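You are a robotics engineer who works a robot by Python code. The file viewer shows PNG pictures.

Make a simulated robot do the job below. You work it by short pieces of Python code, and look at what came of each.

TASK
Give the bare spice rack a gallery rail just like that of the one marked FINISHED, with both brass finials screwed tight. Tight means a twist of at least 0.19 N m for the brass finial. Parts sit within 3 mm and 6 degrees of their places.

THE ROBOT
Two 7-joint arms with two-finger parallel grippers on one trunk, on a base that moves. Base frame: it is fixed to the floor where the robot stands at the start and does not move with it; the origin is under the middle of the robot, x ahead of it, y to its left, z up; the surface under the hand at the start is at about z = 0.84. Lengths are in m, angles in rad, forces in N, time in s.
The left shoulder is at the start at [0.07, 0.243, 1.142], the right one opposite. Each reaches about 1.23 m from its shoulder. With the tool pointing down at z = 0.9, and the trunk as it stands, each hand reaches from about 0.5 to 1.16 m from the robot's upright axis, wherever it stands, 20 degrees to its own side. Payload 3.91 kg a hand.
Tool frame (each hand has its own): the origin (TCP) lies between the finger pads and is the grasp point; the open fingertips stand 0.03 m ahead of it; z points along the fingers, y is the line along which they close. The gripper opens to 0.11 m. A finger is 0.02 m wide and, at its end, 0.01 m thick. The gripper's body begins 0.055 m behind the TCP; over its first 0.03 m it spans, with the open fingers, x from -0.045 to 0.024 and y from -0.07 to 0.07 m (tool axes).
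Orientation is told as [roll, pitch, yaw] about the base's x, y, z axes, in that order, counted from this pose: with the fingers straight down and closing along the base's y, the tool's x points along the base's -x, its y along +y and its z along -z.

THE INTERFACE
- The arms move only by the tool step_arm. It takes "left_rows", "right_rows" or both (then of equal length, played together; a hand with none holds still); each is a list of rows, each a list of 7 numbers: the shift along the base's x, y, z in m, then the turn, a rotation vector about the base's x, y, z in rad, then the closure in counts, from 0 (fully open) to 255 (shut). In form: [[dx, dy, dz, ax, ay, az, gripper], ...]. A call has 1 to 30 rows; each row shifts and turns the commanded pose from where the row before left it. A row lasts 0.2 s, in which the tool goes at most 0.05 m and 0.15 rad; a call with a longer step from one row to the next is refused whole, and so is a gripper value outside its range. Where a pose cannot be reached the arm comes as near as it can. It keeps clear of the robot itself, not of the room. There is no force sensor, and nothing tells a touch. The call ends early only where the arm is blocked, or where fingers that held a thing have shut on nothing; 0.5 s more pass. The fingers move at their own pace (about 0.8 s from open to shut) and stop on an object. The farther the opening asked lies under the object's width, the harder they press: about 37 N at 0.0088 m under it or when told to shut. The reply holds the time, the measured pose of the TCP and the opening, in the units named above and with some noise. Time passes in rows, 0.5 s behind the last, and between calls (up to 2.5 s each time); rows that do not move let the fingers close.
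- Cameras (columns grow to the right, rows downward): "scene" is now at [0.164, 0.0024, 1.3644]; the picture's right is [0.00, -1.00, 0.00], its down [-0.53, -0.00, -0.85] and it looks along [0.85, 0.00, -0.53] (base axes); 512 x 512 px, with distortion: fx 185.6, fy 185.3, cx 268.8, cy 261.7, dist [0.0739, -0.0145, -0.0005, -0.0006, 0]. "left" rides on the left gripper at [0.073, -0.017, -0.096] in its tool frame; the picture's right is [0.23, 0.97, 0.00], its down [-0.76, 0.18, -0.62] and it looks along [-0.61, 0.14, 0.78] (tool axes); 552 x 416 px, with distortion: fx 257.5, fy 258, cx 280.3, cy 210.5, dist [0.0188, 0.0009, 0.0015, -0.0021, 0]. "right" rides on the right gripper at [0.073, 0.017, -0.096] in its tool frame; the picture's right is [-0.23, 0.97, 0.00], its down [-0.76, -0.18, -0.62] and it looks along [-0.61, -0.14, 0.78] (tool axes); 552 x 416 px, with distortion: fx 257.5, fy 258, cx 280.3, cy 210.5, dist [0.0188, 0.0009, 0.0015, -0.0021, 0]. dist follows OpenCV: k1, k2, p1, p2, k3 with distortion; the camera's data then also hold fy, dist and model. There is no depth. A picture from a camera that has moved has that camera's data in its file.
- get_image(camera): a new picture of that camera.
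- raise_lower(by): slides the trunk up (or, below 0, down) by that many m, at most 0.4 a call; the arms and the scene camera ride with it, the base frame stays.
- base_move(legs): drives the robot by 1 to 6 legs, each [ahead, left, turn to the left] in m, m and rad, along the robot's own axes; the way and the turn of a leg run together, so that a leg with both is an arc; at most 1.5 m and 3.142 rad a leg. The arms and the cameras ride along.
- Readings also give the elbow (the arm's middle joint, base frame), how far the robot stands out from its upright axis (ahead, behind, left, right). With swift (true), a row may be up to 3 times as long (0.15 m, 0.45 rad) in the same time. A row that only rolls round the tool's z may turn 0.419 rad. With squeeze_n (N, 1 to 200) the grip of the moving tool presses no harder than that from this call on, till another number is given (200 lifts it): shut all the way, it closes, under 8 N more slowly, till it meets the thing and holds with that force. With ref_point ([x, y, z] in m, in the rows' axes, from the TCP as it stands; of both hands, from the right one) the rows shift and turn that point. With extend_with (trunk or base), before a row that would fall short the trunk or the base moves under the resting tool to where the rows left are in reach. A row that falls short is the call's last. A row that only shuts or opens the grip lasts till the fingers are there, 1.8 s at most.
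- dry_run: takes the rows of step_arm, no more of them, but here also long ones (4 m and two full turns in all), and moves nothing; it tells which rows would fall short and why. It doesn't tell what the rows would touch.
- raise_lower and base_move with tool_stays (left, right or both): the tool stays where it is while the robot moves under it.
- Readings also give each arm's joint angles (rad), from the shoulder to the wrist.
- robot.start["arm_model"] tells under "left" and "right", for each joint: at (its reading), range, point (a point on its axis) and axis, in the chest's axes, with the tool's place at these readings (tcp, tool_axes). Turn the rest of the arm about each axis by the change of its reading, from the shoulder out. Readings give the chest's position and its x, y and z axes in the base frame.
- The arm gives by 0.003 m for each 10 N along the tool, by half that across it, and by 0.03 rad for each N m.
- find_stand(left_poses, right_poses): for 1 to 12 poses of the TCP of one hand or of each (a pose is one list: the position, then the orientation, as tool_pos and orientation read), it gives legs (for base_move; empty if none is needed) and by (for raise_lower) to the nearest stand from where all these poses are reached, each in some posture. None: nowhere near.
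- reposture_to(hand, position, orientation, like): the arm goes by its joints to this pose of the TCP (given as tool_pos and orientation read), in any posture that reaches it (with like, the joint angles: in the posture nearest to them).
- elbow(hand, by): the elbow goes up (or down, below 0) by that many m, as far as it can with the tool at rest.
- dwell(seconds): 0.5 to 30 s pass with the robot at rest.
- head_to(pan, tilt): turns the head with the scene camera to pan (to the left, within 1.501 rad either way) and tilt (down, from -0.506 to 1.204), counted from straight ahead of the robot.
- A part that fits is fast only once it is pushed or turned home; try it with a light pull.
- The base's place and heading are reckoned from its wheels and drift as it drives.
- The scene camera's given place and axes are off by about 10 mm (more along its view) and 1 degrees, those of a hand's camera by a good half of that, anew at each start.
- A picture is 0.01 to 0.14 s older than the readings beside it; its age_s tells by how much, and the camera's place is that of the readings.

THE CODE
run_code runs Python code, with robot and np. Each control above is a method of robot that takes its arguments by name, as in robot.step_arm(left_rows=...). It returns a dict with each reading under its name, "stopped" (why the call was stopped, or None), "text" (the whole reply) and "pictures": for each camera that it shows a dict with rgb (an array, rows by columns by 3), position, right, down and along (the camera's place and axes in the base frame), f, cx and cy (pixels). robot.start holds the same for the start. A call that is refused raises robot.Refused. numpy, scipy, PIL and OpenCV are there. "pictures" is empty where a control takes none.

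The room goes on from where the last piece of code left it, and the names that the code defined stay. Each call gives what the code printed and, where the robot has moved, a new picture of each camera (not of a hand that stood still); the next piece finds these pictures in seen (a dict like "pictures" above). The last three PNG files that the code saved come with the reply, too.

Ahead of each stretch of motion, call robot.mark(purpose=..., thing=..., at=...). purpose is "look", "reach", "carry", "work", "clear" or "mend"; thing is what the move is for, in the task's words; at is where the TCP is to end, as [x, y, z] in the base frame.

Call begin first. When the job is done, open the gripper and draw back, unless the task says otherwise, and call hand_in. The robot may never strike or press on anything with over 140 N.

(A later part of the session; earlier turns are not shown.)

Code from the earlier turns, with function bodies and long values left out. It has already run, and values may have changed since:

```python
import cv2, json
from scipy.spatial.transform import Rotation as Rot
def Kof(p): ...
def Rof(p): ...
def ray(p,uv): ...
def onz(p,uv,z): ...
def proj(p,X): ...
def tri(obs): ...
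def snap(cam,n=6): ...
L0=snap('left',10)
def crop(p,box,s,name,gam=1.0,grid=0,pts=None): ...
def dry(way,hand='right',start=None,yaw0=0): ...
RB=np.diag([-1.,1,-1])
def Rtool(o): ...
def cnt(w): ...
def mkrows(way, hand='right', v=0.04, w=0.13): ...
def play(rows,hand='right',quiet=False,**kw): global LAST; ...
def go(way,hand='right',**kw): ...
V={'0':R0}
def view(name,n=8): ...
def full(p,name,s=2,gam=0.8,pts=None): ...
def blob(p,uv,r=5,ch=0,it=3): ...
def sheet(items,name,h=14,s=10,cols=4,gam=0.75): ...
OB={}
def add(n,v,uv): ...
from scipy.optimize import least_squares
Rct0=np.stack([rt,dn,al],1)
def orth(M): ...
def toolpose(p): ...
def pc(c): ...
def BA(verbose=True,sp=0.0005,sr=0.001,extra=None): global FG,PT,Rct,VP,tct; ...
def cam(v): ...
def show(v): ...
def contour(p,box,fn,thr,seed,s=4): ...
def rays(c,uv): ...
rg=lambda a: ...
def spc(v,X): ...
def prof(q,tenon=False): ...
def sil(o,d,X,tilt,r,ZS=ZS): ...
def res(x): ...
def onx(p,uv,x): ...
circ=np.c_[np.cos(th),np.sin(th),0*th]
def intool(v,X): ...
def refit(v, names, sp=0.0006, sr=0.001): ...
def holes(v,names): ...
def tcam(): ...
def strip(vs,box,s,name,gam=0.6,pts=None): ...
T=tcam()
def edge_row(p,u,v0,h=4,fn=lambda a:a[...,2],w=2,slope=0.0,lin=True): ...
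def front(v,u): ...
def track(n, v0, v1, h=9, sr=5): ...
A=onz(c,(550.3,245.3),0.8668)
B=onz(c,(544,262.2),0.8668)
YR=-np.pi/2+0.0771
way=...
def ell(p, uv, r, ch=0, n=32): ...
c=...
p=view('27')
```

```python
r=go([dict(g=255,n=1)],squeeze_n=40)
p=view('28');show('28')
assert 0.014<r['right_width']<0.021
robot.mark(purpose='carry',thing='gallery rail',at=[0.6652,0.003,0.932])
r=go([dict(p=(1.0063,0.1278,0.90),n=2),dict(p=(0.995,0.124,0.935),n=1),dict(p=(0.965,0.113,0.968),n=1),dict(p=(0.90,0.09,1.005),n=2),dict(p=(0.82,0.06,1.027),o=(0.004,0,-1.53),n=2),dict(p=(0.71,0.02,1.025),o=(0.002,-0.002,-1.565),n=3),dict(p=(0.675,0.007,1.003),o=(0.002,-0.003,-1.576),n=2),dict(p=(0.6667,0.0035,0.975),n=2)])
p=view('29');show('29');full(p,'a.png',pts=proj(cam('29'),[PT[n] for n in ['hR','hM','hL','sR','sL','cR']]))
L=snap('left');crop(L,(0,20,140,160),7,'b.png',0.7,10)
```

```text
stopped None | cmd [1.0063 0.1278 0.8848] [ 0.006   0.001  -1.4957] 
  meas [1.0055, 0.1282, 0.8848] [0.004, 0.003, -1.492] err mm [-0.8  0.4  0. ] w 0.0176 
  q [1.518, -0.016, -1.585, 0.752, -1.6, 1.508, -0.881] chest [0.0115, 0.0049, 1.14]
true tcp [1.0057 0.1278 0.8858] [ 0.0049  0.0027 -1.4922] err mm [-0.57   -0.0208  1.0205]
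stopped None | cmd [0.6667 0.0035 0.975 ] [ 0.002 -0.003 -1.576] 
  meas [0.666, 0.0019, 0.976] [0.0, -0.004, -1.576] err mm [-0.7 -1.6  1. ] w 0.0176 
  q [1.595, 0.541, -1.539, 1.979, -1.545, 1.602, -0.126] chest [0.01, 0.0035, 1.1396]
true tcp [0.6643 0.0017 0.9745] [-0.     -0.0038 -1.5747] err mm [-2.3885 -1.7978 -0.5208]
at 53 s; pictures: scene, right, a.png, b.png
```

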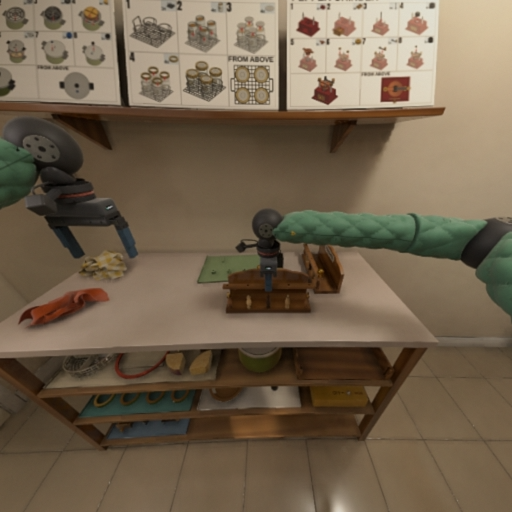

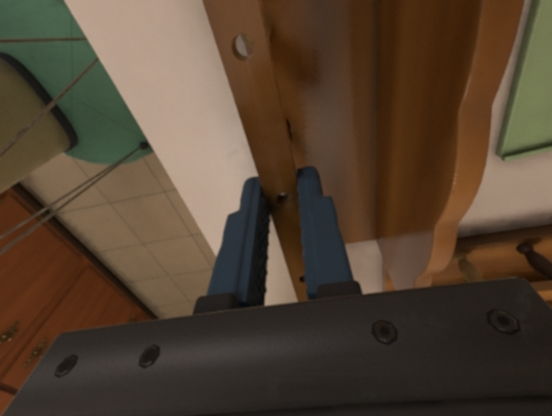

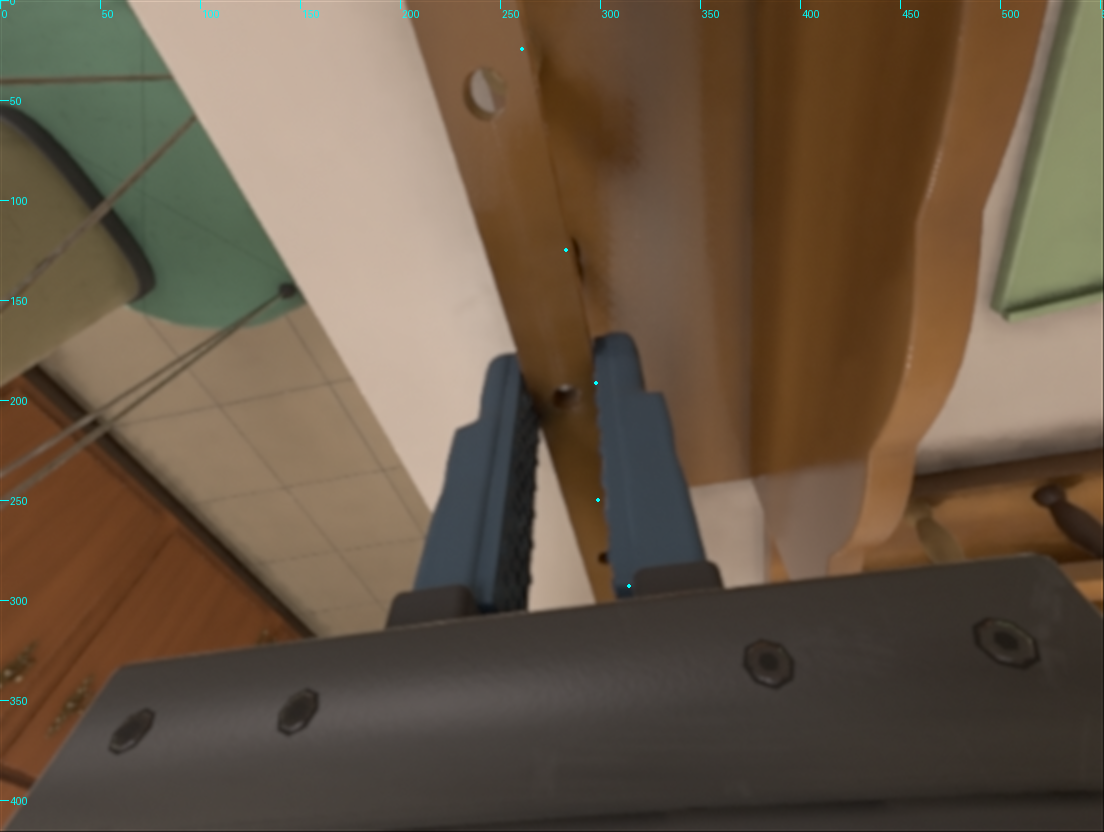

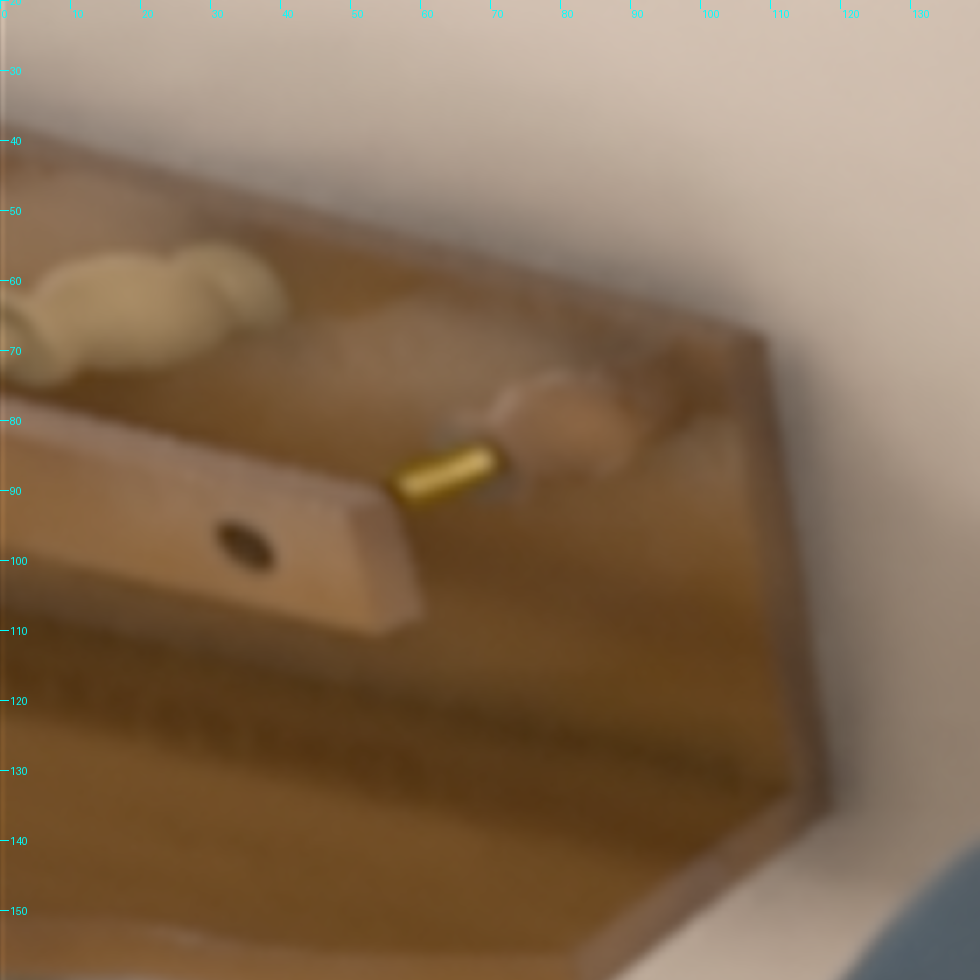

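```python
for n,v,uv in [('bR','7',(143.5,254)),('bR','11',(158,228)),('bR','16',(202,238.5)),('bR','29',(377,238.5)),('bL','7',(491,201)),('bL','11',(466,176)),('bL','16',(386,191)),('bR','8',(136,268)),('bL','8',(507,216))]: add(n,v,uv)
its=[(n+' '+v,V[v],OB[n][v]) for n in ['bR','bL'] for v in OB[n]]
RH={}
for v in ['27','28','29']:
    for n,uv,rr in [('r4',(243,46.5),16),('r3',(282,198),10),('r2',(303,278),7)]:
        RH[n,v]=ell(V[v],uv,rr);print(v,n,RH[n,v])
sheet(its,'a.png',h=12,s=10,cols=5,gam=0.6)
sheet([(n+' '+v,V[v],RH[n,v][0]) for n,v in RH],'b.png',h=17,s=10,cols=3,gam=0.6)
crop(V['29'],(190,0,420,310),4,'c.png',0.6,20)
```

```text
27 r4 (array([242.9974,  47.5552]), (21.939279556274414, 26.07485008239746))
27 r3 (array([283.4544, 199.3331]), (11.999472618103027, 14.724201202392578))
27 r2 (array([304.0469, 278.6086]), (6.732799053192139, 10.665077209472656))
28 r4 (array([241.9914,  47.113 ]), (22.098114013671875, 25.403959274291992))
28 r3 (array([282.8657, 198.8959]), (12.390698432922363, 13.355199813842773))
28 r2 (array([302.808 , 278.7556]), (5.9874267578125, 10.960087776184082))
29 r4 (array([241.7551,  46.6358]), (21.391040802001953, 26.719684600830078))
29 r3 (array([282.0328, 199.1059]), (10.296597480773926, 12.3968505859375))
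29 r2 (array([301.7295, 278.9714]), (5.812187671661377, 6.421977996826172))
at 53 s; pictures: a.png, b.png, c.png
```

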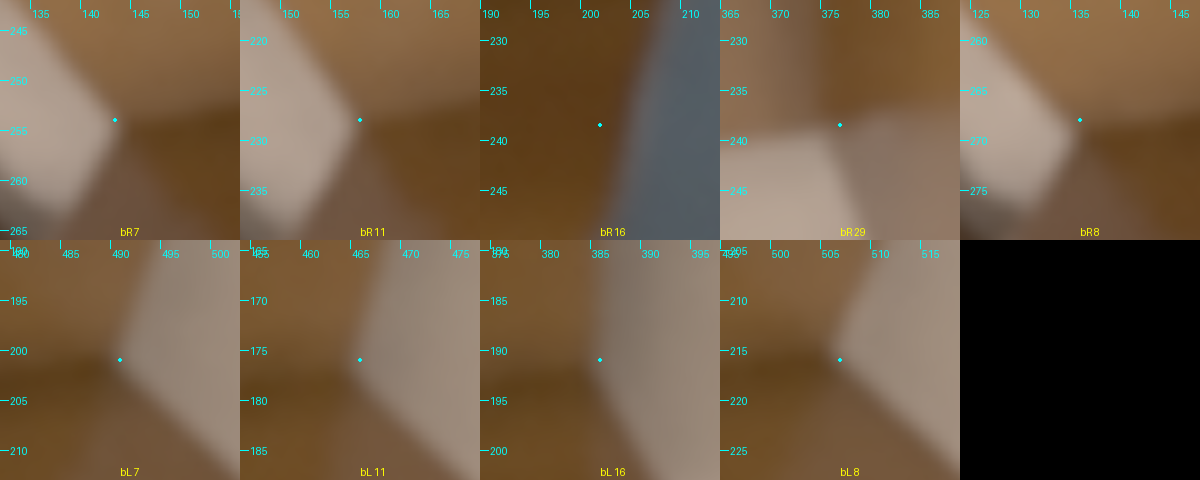

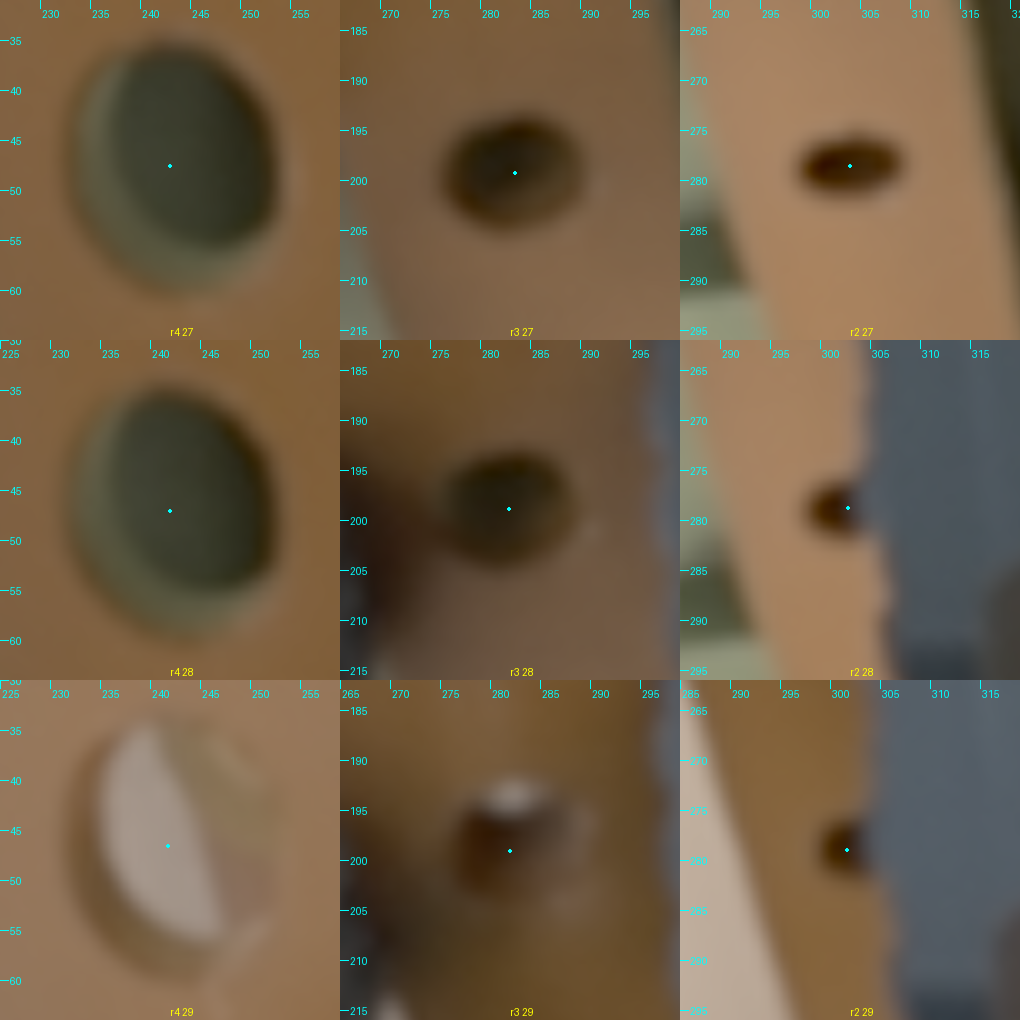

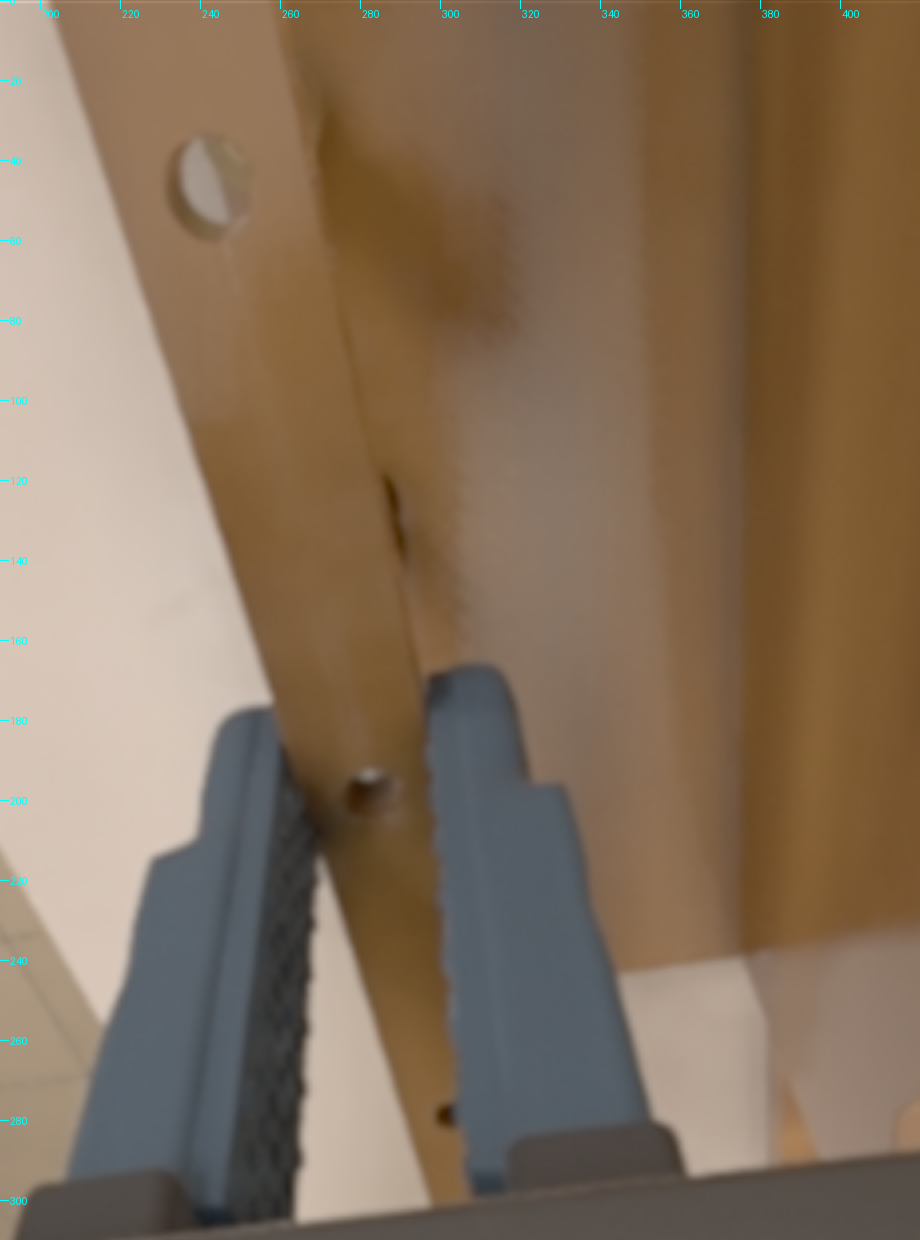

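```python
OB['bR'].pop('16');o29=np.array([375.3,238.6]);OB['bR'].pop('29')
for n,v,uv in [('bR','7',(144.4,254.5)),('bR','11',(158,228.5)),('bR','8',(135.9,269.8)),('bL','7',(490,201.3)),('bL','11',(464.8,176.8)),('bL','16',(384.7,191.6)),('bL','8',(505.6,215.4))]: add(n,v,uv)
for n in ['bR','bL']:
    Xs=[onz(cam(v),uv,0.856) for v,uv in OB[n].items()];print(n,np.array(Xs));PT[n]=np.mean(Xs,0)
# has the rack moved by view 25?
sheet([(n,V['25'],proj(cam('25'),PT[n])) for n in ['sR','cR','pd']],'a.png',h=12,s=10,cols=3,gam=0.6)
def railpose(obs):
    def res(x):
        d=np.array([1,x[3],x[4]]);d/=np.linalg.norm(d)
        return np.concatenate([(proj(T,x[:3]+d*s)[0]-uv)/0.2 for s,uv in obs])
    s=least_squares(res,[0,0,0.019,0,0],x_scale=0.001);print('rail in tool',s.x*1000,s.fun*0.2);return s.x
T=tcam()
RP=railpose([(0.0675,(241.8,47.3)),(0,(282.7,199.0)),(-0.0675,(304.0,278.8))])
def edge_col(p,v,u0,h=4,fn=lambda a:a[...,2],w=4,slope=0.):
    q={'rgb':np.transpose(p['rgb'],(1,0,2))};return edge_row(q,v,u0,h,fn,w,slope)
def rackfit(v,corner,fr,sp=0.0007,sr=0.0012):
    global FOOT
    a,b=toolpose(V[v]);P=proj(cam(v),np.linspace(PT['bL'],PT['bR'],30))
    FOOT=[]
    for row in range(10,int(corner[1])-8,22):
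        u=np.interp(row,P[:,1],P[:,0])
        for i in range(2):u=edge_col(V[v],row,u,3)
        FOOT.append((u,row))
    nb=np.cross(PT['bL']-PT['bR'],[0,0,1]);nb/=np.linalg.norm(nb)
    def res(x):
        VP[v]=(a+x[:3],Rot.from_rotvec(x[3:]).as_matrix()@b);c=cam(v)
        o=[x[:3]/sp,x[3:]/sr,(proj(c,PT['bR'])[0]-corner)/0.35]
        o.append([(onz(c,uv,0.856)-PT['bR'])@nb/0.0005 for uv in FOOT])
        o.append([(onz(c,uv,0.856)-PT['cR'])@nb/0.0005 for uv in fr])
        return np.concatenate(o)
    s=least_squares(res,np.zeros(6),x_scale=0.001,diff_step=None);res(s.x);print('fit',s.x*1000,np.round(s.fun[6:],1))
rackfit('29',o29,[(240.7,37),(247,53)])
def railnow(v):
    a,b=VP[v];d=np.array([1,RP[3],RP[4]]);d/=np.linalg.norm(d)
    for s,n in zip([-0.135,-0.0675,0,0.0675,0.135],['sR','hR','hM','hL','sL']):
        X=a+b@(RP[:3]+d*s);print(n,X,'target-rail mm',(PT[n]-X)[:2]*1000)
    print(Rot.from_matrix(b@RB).as_euler('xyz'))
railnow('29')
```

```text
bR [[ 0.7393 -0.1462  0.856 ]
 [ 0.7394 -0.1468  0.856 ]
 [ 0.7398 -0.1467  0.856 ]]
bL [[0.7424 0.1519 0.856 ]
 [0.7421 0.1519 0.856 ]
 [0.7421 0.1512 0.856 ]
 [0.7424 0.1517 0.856 ]]
rail in tool [ 0.1627  0.0095 17.9348  2.9387 -1.3588] [ 0.0076 -0.002  -0.0221  0.0059  0.0144 -0.0038]
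fit [ 1.6483 -0.1617  0.2401 -0.3031 -0.6385  0.3106] [-1.1  0.2  5.4 -1.4 -1.1 -0.9 -0.7 -0.8 -0.8 -0.5 -0.8 -0.9 -1.7  1. ]
sR [ 0.6651 -0.1334  0.9572] target-rail mm [-0.8232  1.0546]
hR [ 0.6655 -0.0659  0.957 ] target-rail mm [-0.7932  1.2102]
hM [0.666  0.0016 0.9568] target-rail mm [-0.8614  1.4276]
hL [0.6664 0.0691 0.9566] target-rail mm [-0.968   1.2263]
sL [0.6669 0.1366 0.9564] target-rail mm [-1.0844  0.3874]
[ 0.0006 -0.0041 -1.5744]
at 53 s; pictures: a.png
```

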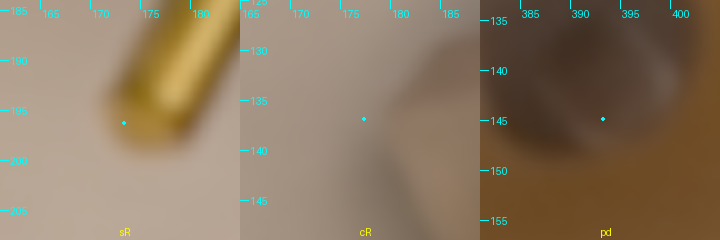

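```python
r=go([dict(p=(0.6662,0.0046,0.957),o=(0.002,-0.001,-1.576),n=2)])
p=view('30');show('30');crop(p,(190,0,420,310),4,'a.png',0.6,20)
L=snap('left');crop(L,(20,60,110,130),11,'b.png',0.7,10)
sheet([('bR',p,proj(cam('30'),PT['bR'])),('r4',p,(241.8,47.3)),('r3',p,(282.7,199))],'c.png',h=17,s=10,cols=3,gam=0.6)
```

```text
stopped None | cmd [0.6662 0.0046 0.957 ] [ 0.002 -0.001 -1.576] 
  meas [0.6652, 0.0037, 0.9569] [0.002, -0.004, -1.576] err mm [-1.  -0.9 -0.1] w 0.0176 
  q [1.576, 0.541, -1.553, 1.981, -1.567, 1.588, -0.124] chest [0.0102, 0.0035, 1.1396]
true tcp [0.6644 0.0035 0.9572] [ 0.0004 -0.0035 -1.5764] err mm [-1.7722 -1.14    0.1502]
at 53 s; pictures: scene, right, a.png, b.png, c.png
```

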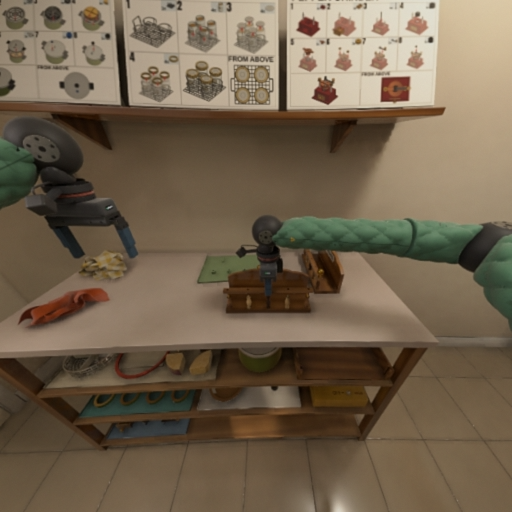

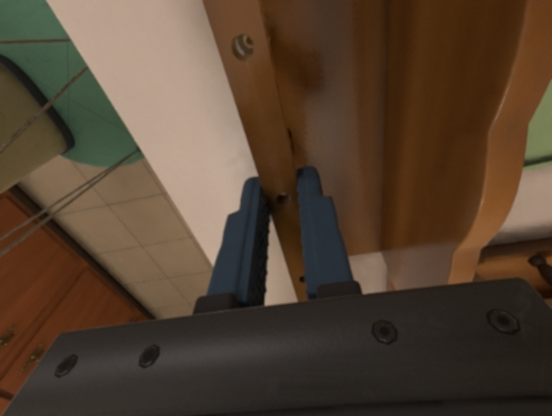

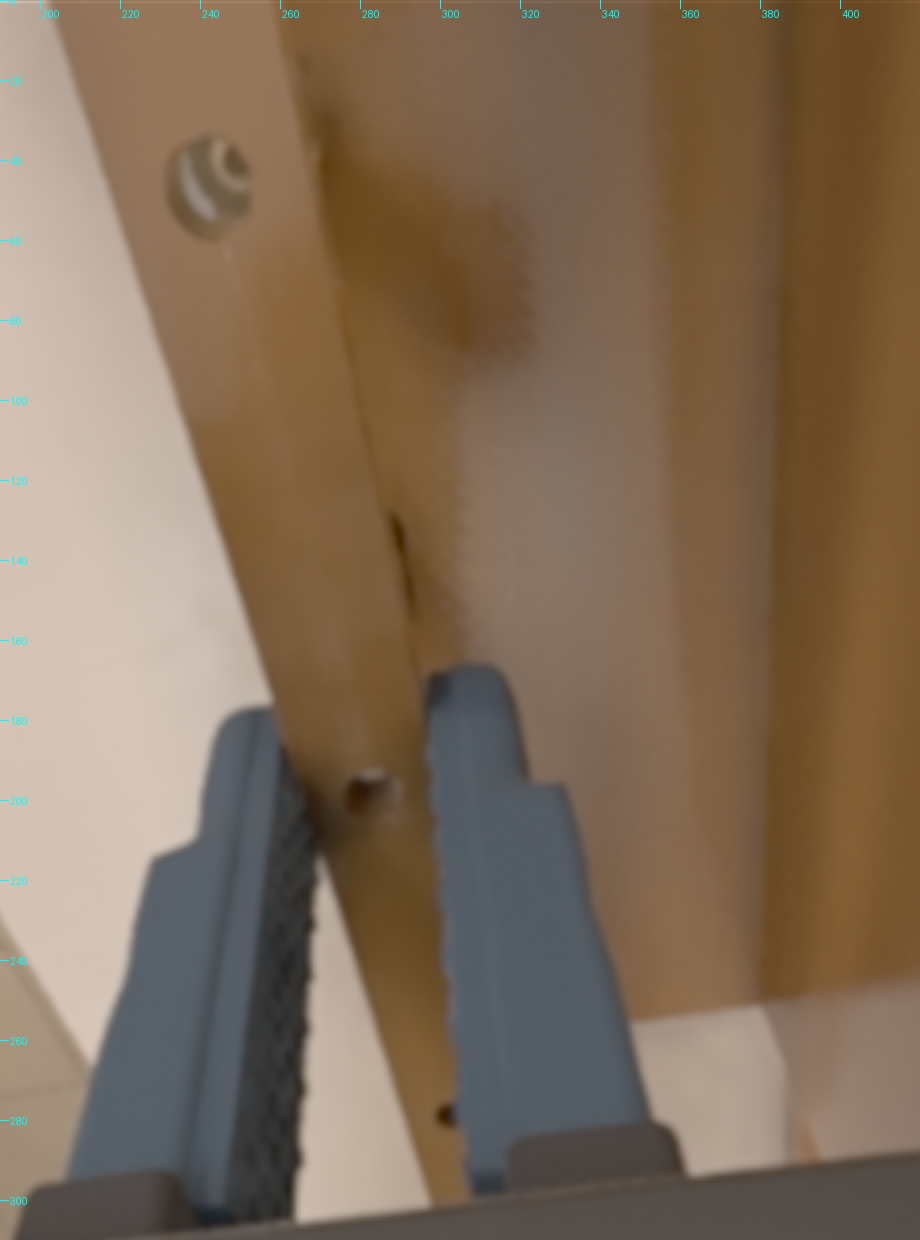

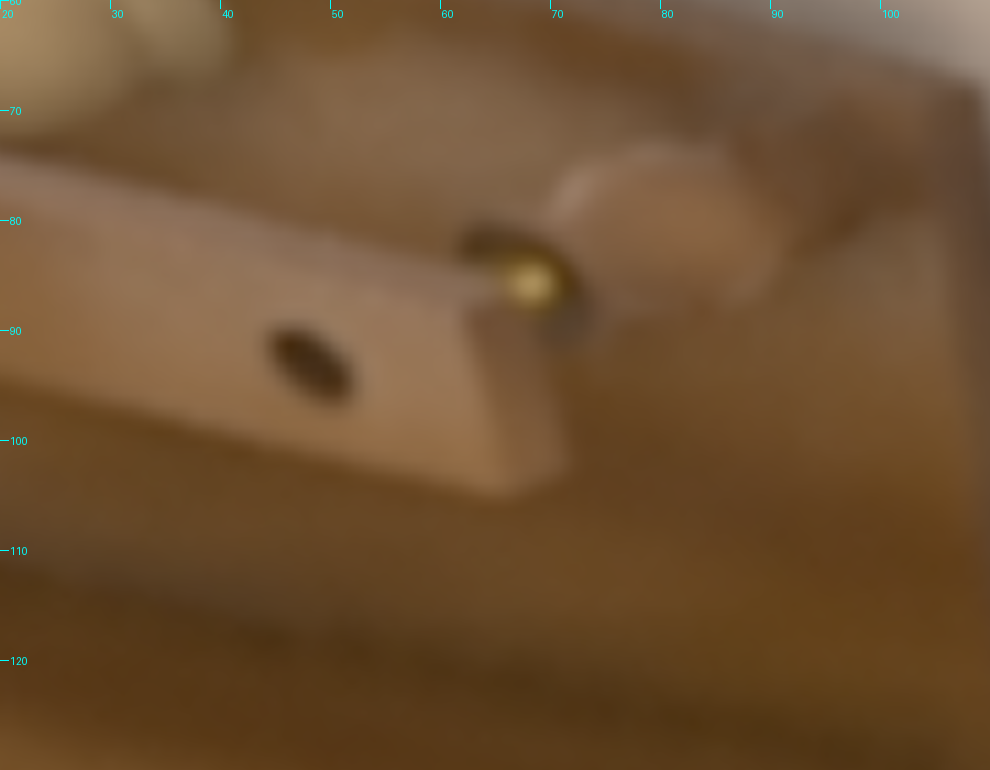

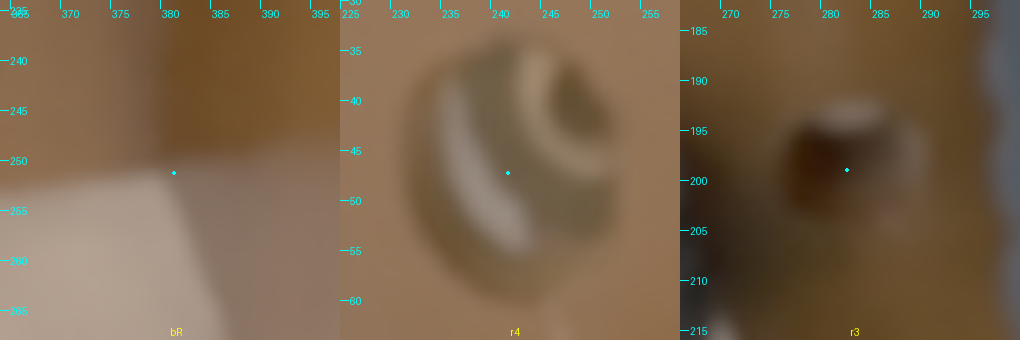

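```python
print('tip in tool',onz(T,(250.3,39.8),0.044)*1000,'r4',(RP[:3]+np.array([1,RP[3],RP[4]])*0.0675)*1000)
rackfit('30',np.array([380.2,250.7]),[]);railnow('30')
print('tip world',onz(cam('30'),(250.3,39.8),0.913))
# left camera, pinned on the rack
Lob=[(PT['hL'],(34.4,61.0)),(PT['sL'],(56.2,89.6)),(PT['sL']*[1,1,0]+[0,0,0.9045],(69,85.2)),(PT['bL'],(112,133)),(PT['finR'],(17.5,200.3)),(np.array([0.887,0.2494,0.8645]),(178,218.6)),(np.array([0.742,0.1512,0.9351]),(81,156))]
def lcam(p,x):
    q=dict(p);R=Rot.from_rotvec(x[3:]).as_matrix()@Rof(p);q['position']=p['position']+x[:3];q['right'],q['down'],q['along']=R.T;return q
s=least_squares(lambda x:np.concatenate([x[:3]/0.006,x[3:]/0.012]+[(proj(lcam(L0,x),X)[0]-uv)/0.5 for X,uv in Lob]),np.zeros(6),x_scale=0.001);print(s.x,s.fun[6:]*0.5);XL=s.x
print('r5 by left',onz(lcam(L,XL),(48.3,93.2),0.939),'stud base',onz(lcam(L,XL),(69.4,85.6),0.9045))
```

```text
tip in tool [67.4616  0.6497 44.    ] r4 [67.6627  0.2078 17.8431]
fit [ 1.2681 -0.236   0.6527 -0.0874 -0.5229 -0.3757] [-0.7  0.2 -0.8 -0.2  0.1 -0.3 -0.   0.1 -0.1 -0.2 -0.4 -0.1 -0.5]
sR [ 0.6645 -0.1317  0.9402] target-rail mm [-0.2435 -0.6404]
hR [ 0.6651 -0.0642  0.94  ] target-rail mm [-0.3743 -0.4836]
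hM [0.6657 0.0033 0.9399] target-rail mm [-0.6032 -0.265 ]
hL [0.6663 0.0708 0.9397] target-rail mm [-0.8706 -0.4652]
sL [0.6669 0.1383 0.9396] target-rail mm [-1.1476 -1.303 ]
[ 0.0009 -0.0036 -1.5768]
tip world [0.6667 0.0705 0.913 ]
[ 0.0073 -0.0091  0.0062 -0.0055  0.001   0.0125] [-0.2237  0.476   0.3191 -0.2556 -0.7101 -0.1427  1.0185 -0.0145  0.0398 -0.2564 -0.3021 -0.1432 -0.1469  0.3382]
r5 by left [0.666  0.1376 0.939 ] stud base [0.6658 0.1381 0.9045]
at 53 s; pictures: none, as the robot has not moved
```

```python
r=go([dict(p=(0.6659,0.0044,0.946),n=4)])
p=view('31');show('31')
L=snap('left');crop(L,(20,60,110,130),11,'b.png',0.7,10)
sheet([('bR',p,proj(cam('31'),PT['bR'])),('r4',p,(241.8,47.3)),('r3',p,(282.7,199)),('r2',p,(304,278.8))],'c.png',h=17,s=9,cols=4,gam=0.6)
S=snap('scene');crop(S,(215,265,321,318),11,'a.png',0.7,10)
```

```text
stopped None | cmd [0.6659 0.0044 0.946 ] [ 0.002 -0.001 -1.576] 
  meas [0.665, 0.0051, 0.9461] [0.0, -0.004, -1.576] err mm [-0.9  0.7  0.1] w 0.0176 
  q [1.564, 0.539, -1.56, 1.981, -1.583, 1.58, -0.124] chest [0.0101, 0.0035, 1.1396]
true tcp [0.6654 0.0038 0.9459] [-0.     -0.0031 -1.5757] err mm [-0.4634 -0.6136 -0.0716]
at 55 s; pictures: scene, right, b.png, c.png, a.png
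```

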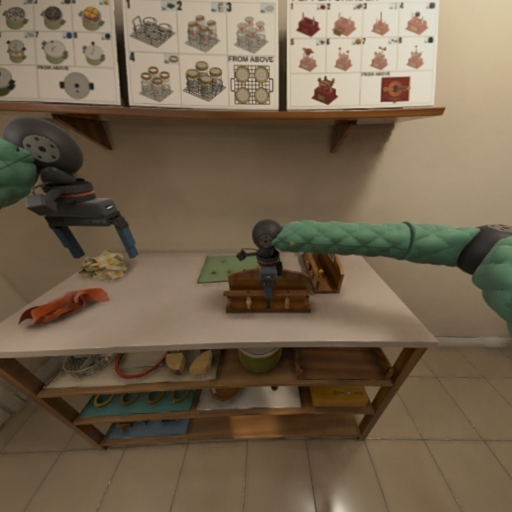

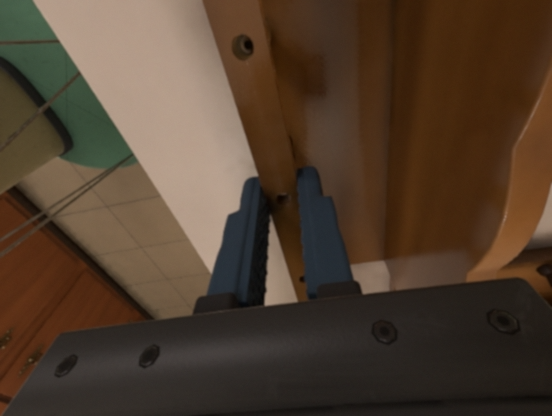

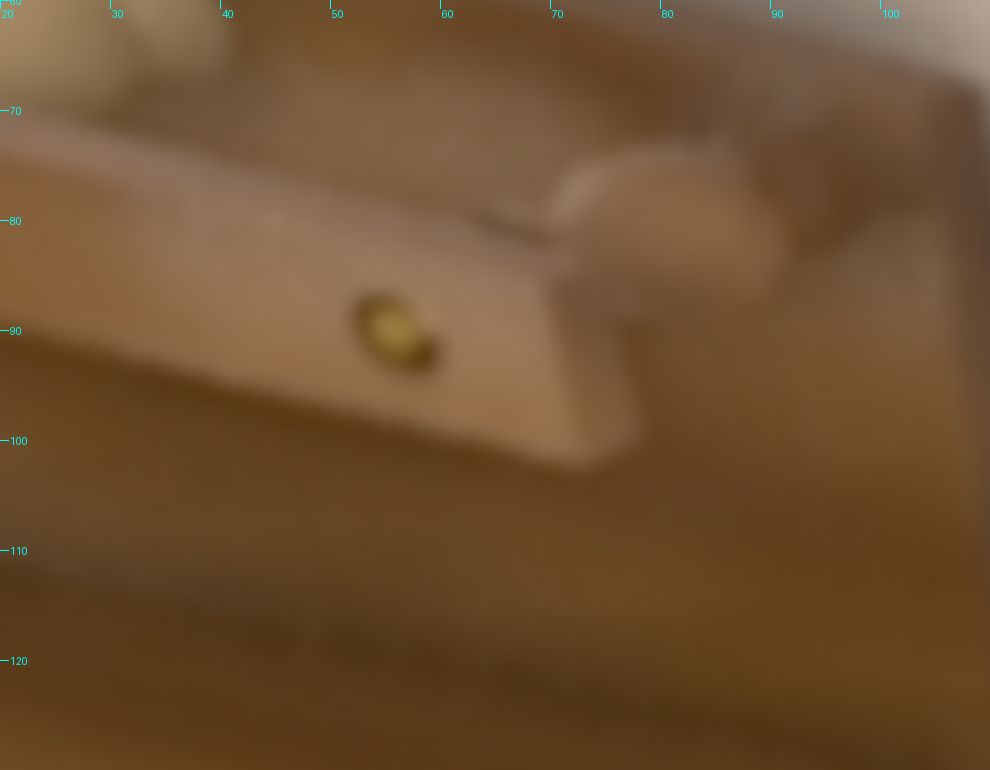

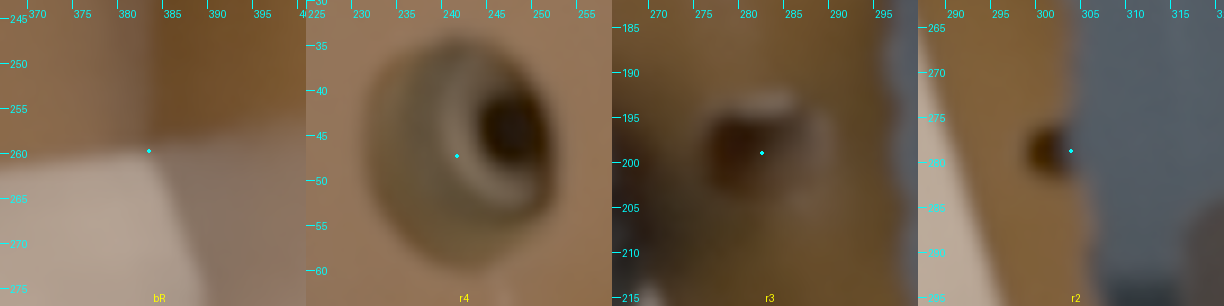

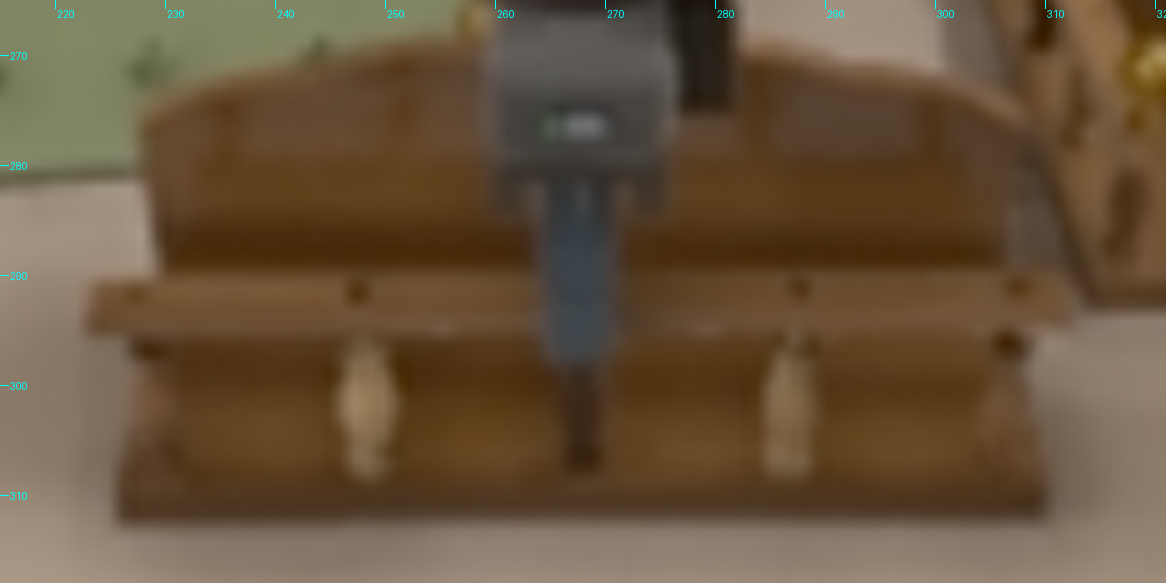

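```python
robot.mark(purpose='work',thing='gallery rail',at=[0.6652,0.003,0.931])
r=go([dict(p=(0.6659,0.0042,0.9278),n=7)])
p=view('32');show('32')
L=snap('left');crop(L,(0,40,120,120),9,'b.png',0.7,10)
sheet([('bR',p,proj(cam('32'),PT['bR'])),('r4',p,(241.8,47.3)),('r3',p,(282.7,199)),('r2',p,(304,278.8))],'c.png',h=17,s=9,cols=4,gam=0.6)
S=snap('scene');crop(S,(215,265,321,318),11,'a.png',0.7,10)
```

```text
stopped None | cmd [0.6659 0.0042 0.9278] [ 0.002 -0.001 -1.576] 
  meas [0.6637, 0.0039, 0.9336] [0.004, 0.001, -1.576] err mm [-2.2 -0.3  5.8] w 0.0176 
  q [1.562, 0.541, -1.58, 1.981, -1.593, 1.555, -0.126] chest [0.0085, 0.0019, 1.1383]
true tcp [0.6642 0.0037 0.934 ] [ 0.0023  0.0018 -1.5752] err mm [-1.6953 -0.5483  6.2261]
at 56 s; pictures: scene, right, b.png, c.png, a.png
```

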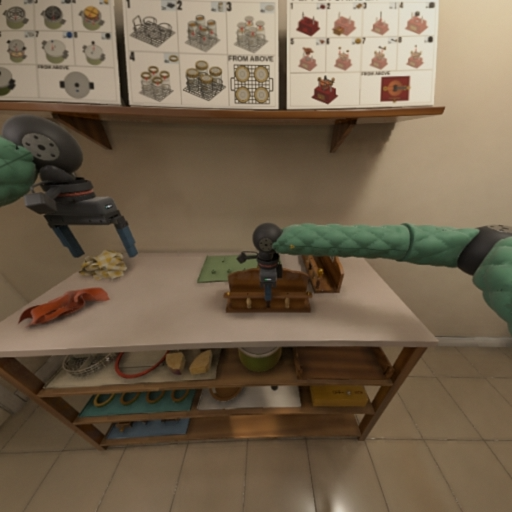

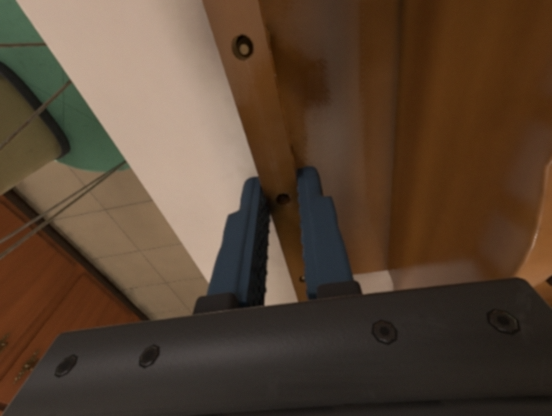

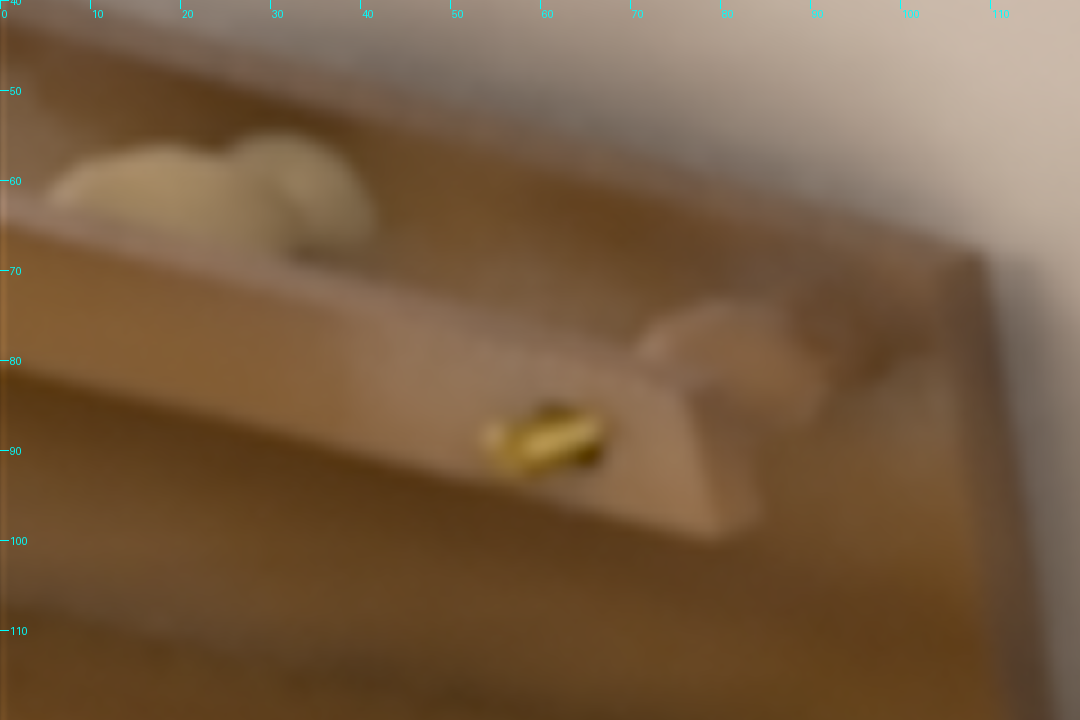

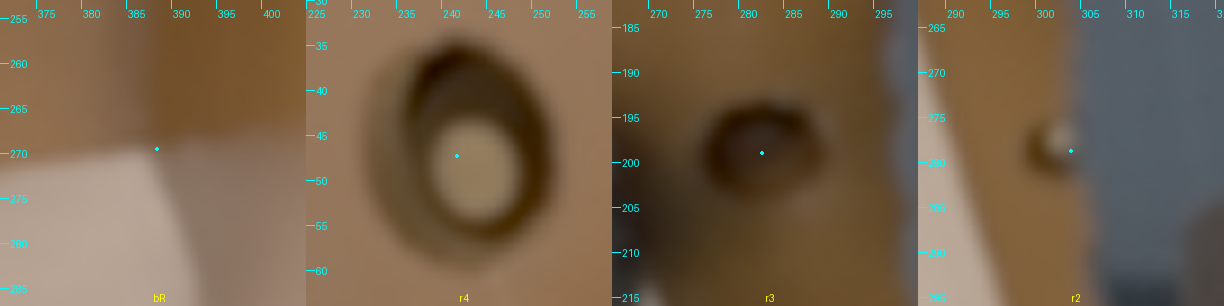

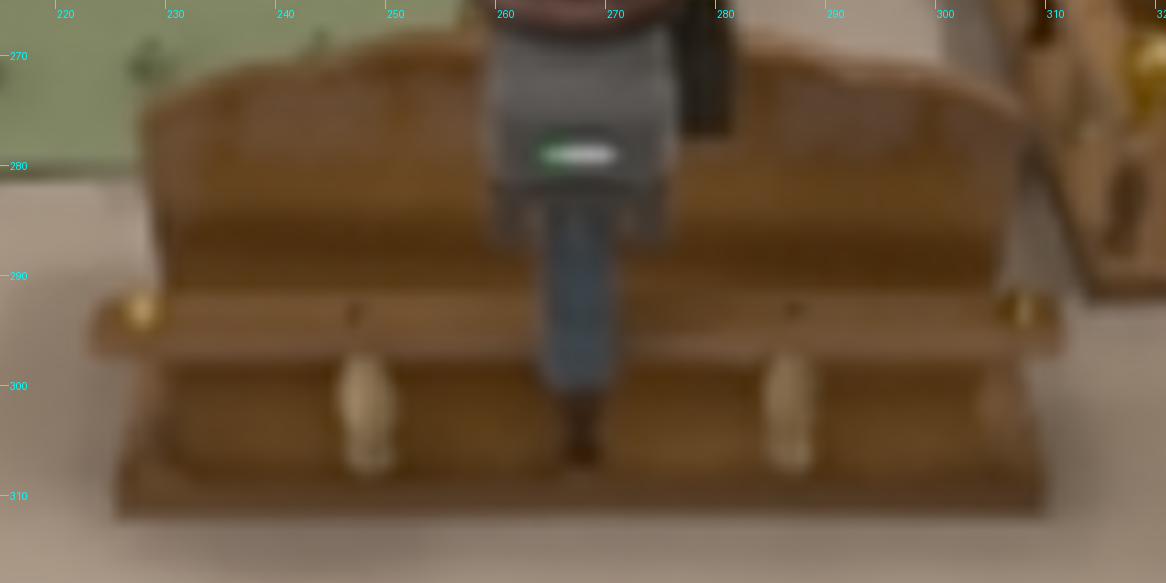

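```python
its=[]
for v,n in [('7','sR'),('19','sR'),('20','sR'),('11','sL'),('14','sL'),('15','sL')]:
    X=PT[n]*[1,1,0]+[0,0,0.906];its.append((n+v,V[v],proj(cam(v),np.vstack([X,X+0.0078*circ]))))
sheet(its,'a.png',h=25,s=8,cols=3,gam=0.6)
# finial outlines
FC={}
yb=lambda a:(a[...,0]-a[...,2])/(a.sum(-1)+1)
F0={'fA':np.array([0.9065,-0.0196,0.8684]),'fB':np.array([0.902,0.04,0.8684])}
for n,vs in [('fA',['1','2','17','18']),('fB',['3','6','12','13','17','18'])]:
    for v in vs:
        uv=proj(cam(v),F0[n])[0];u,w=int(uv[0]),int(uv[1])
        FC[n,v]=contour(V[v],(max(u-45,0),w-45,u+45,w+40),yb,0.29,uv)
sheet([(n+v,V[v],np.vstack([c.mean(0),c])) for (n,v),c in FC.items()],'b.png',h=35,s=4,cols=5)
crop(V['16'],(0,235,110,360),8,'c.png',0.6,10)
```

```text
at 56 s; pictures: a.png, b.png, c.png
```

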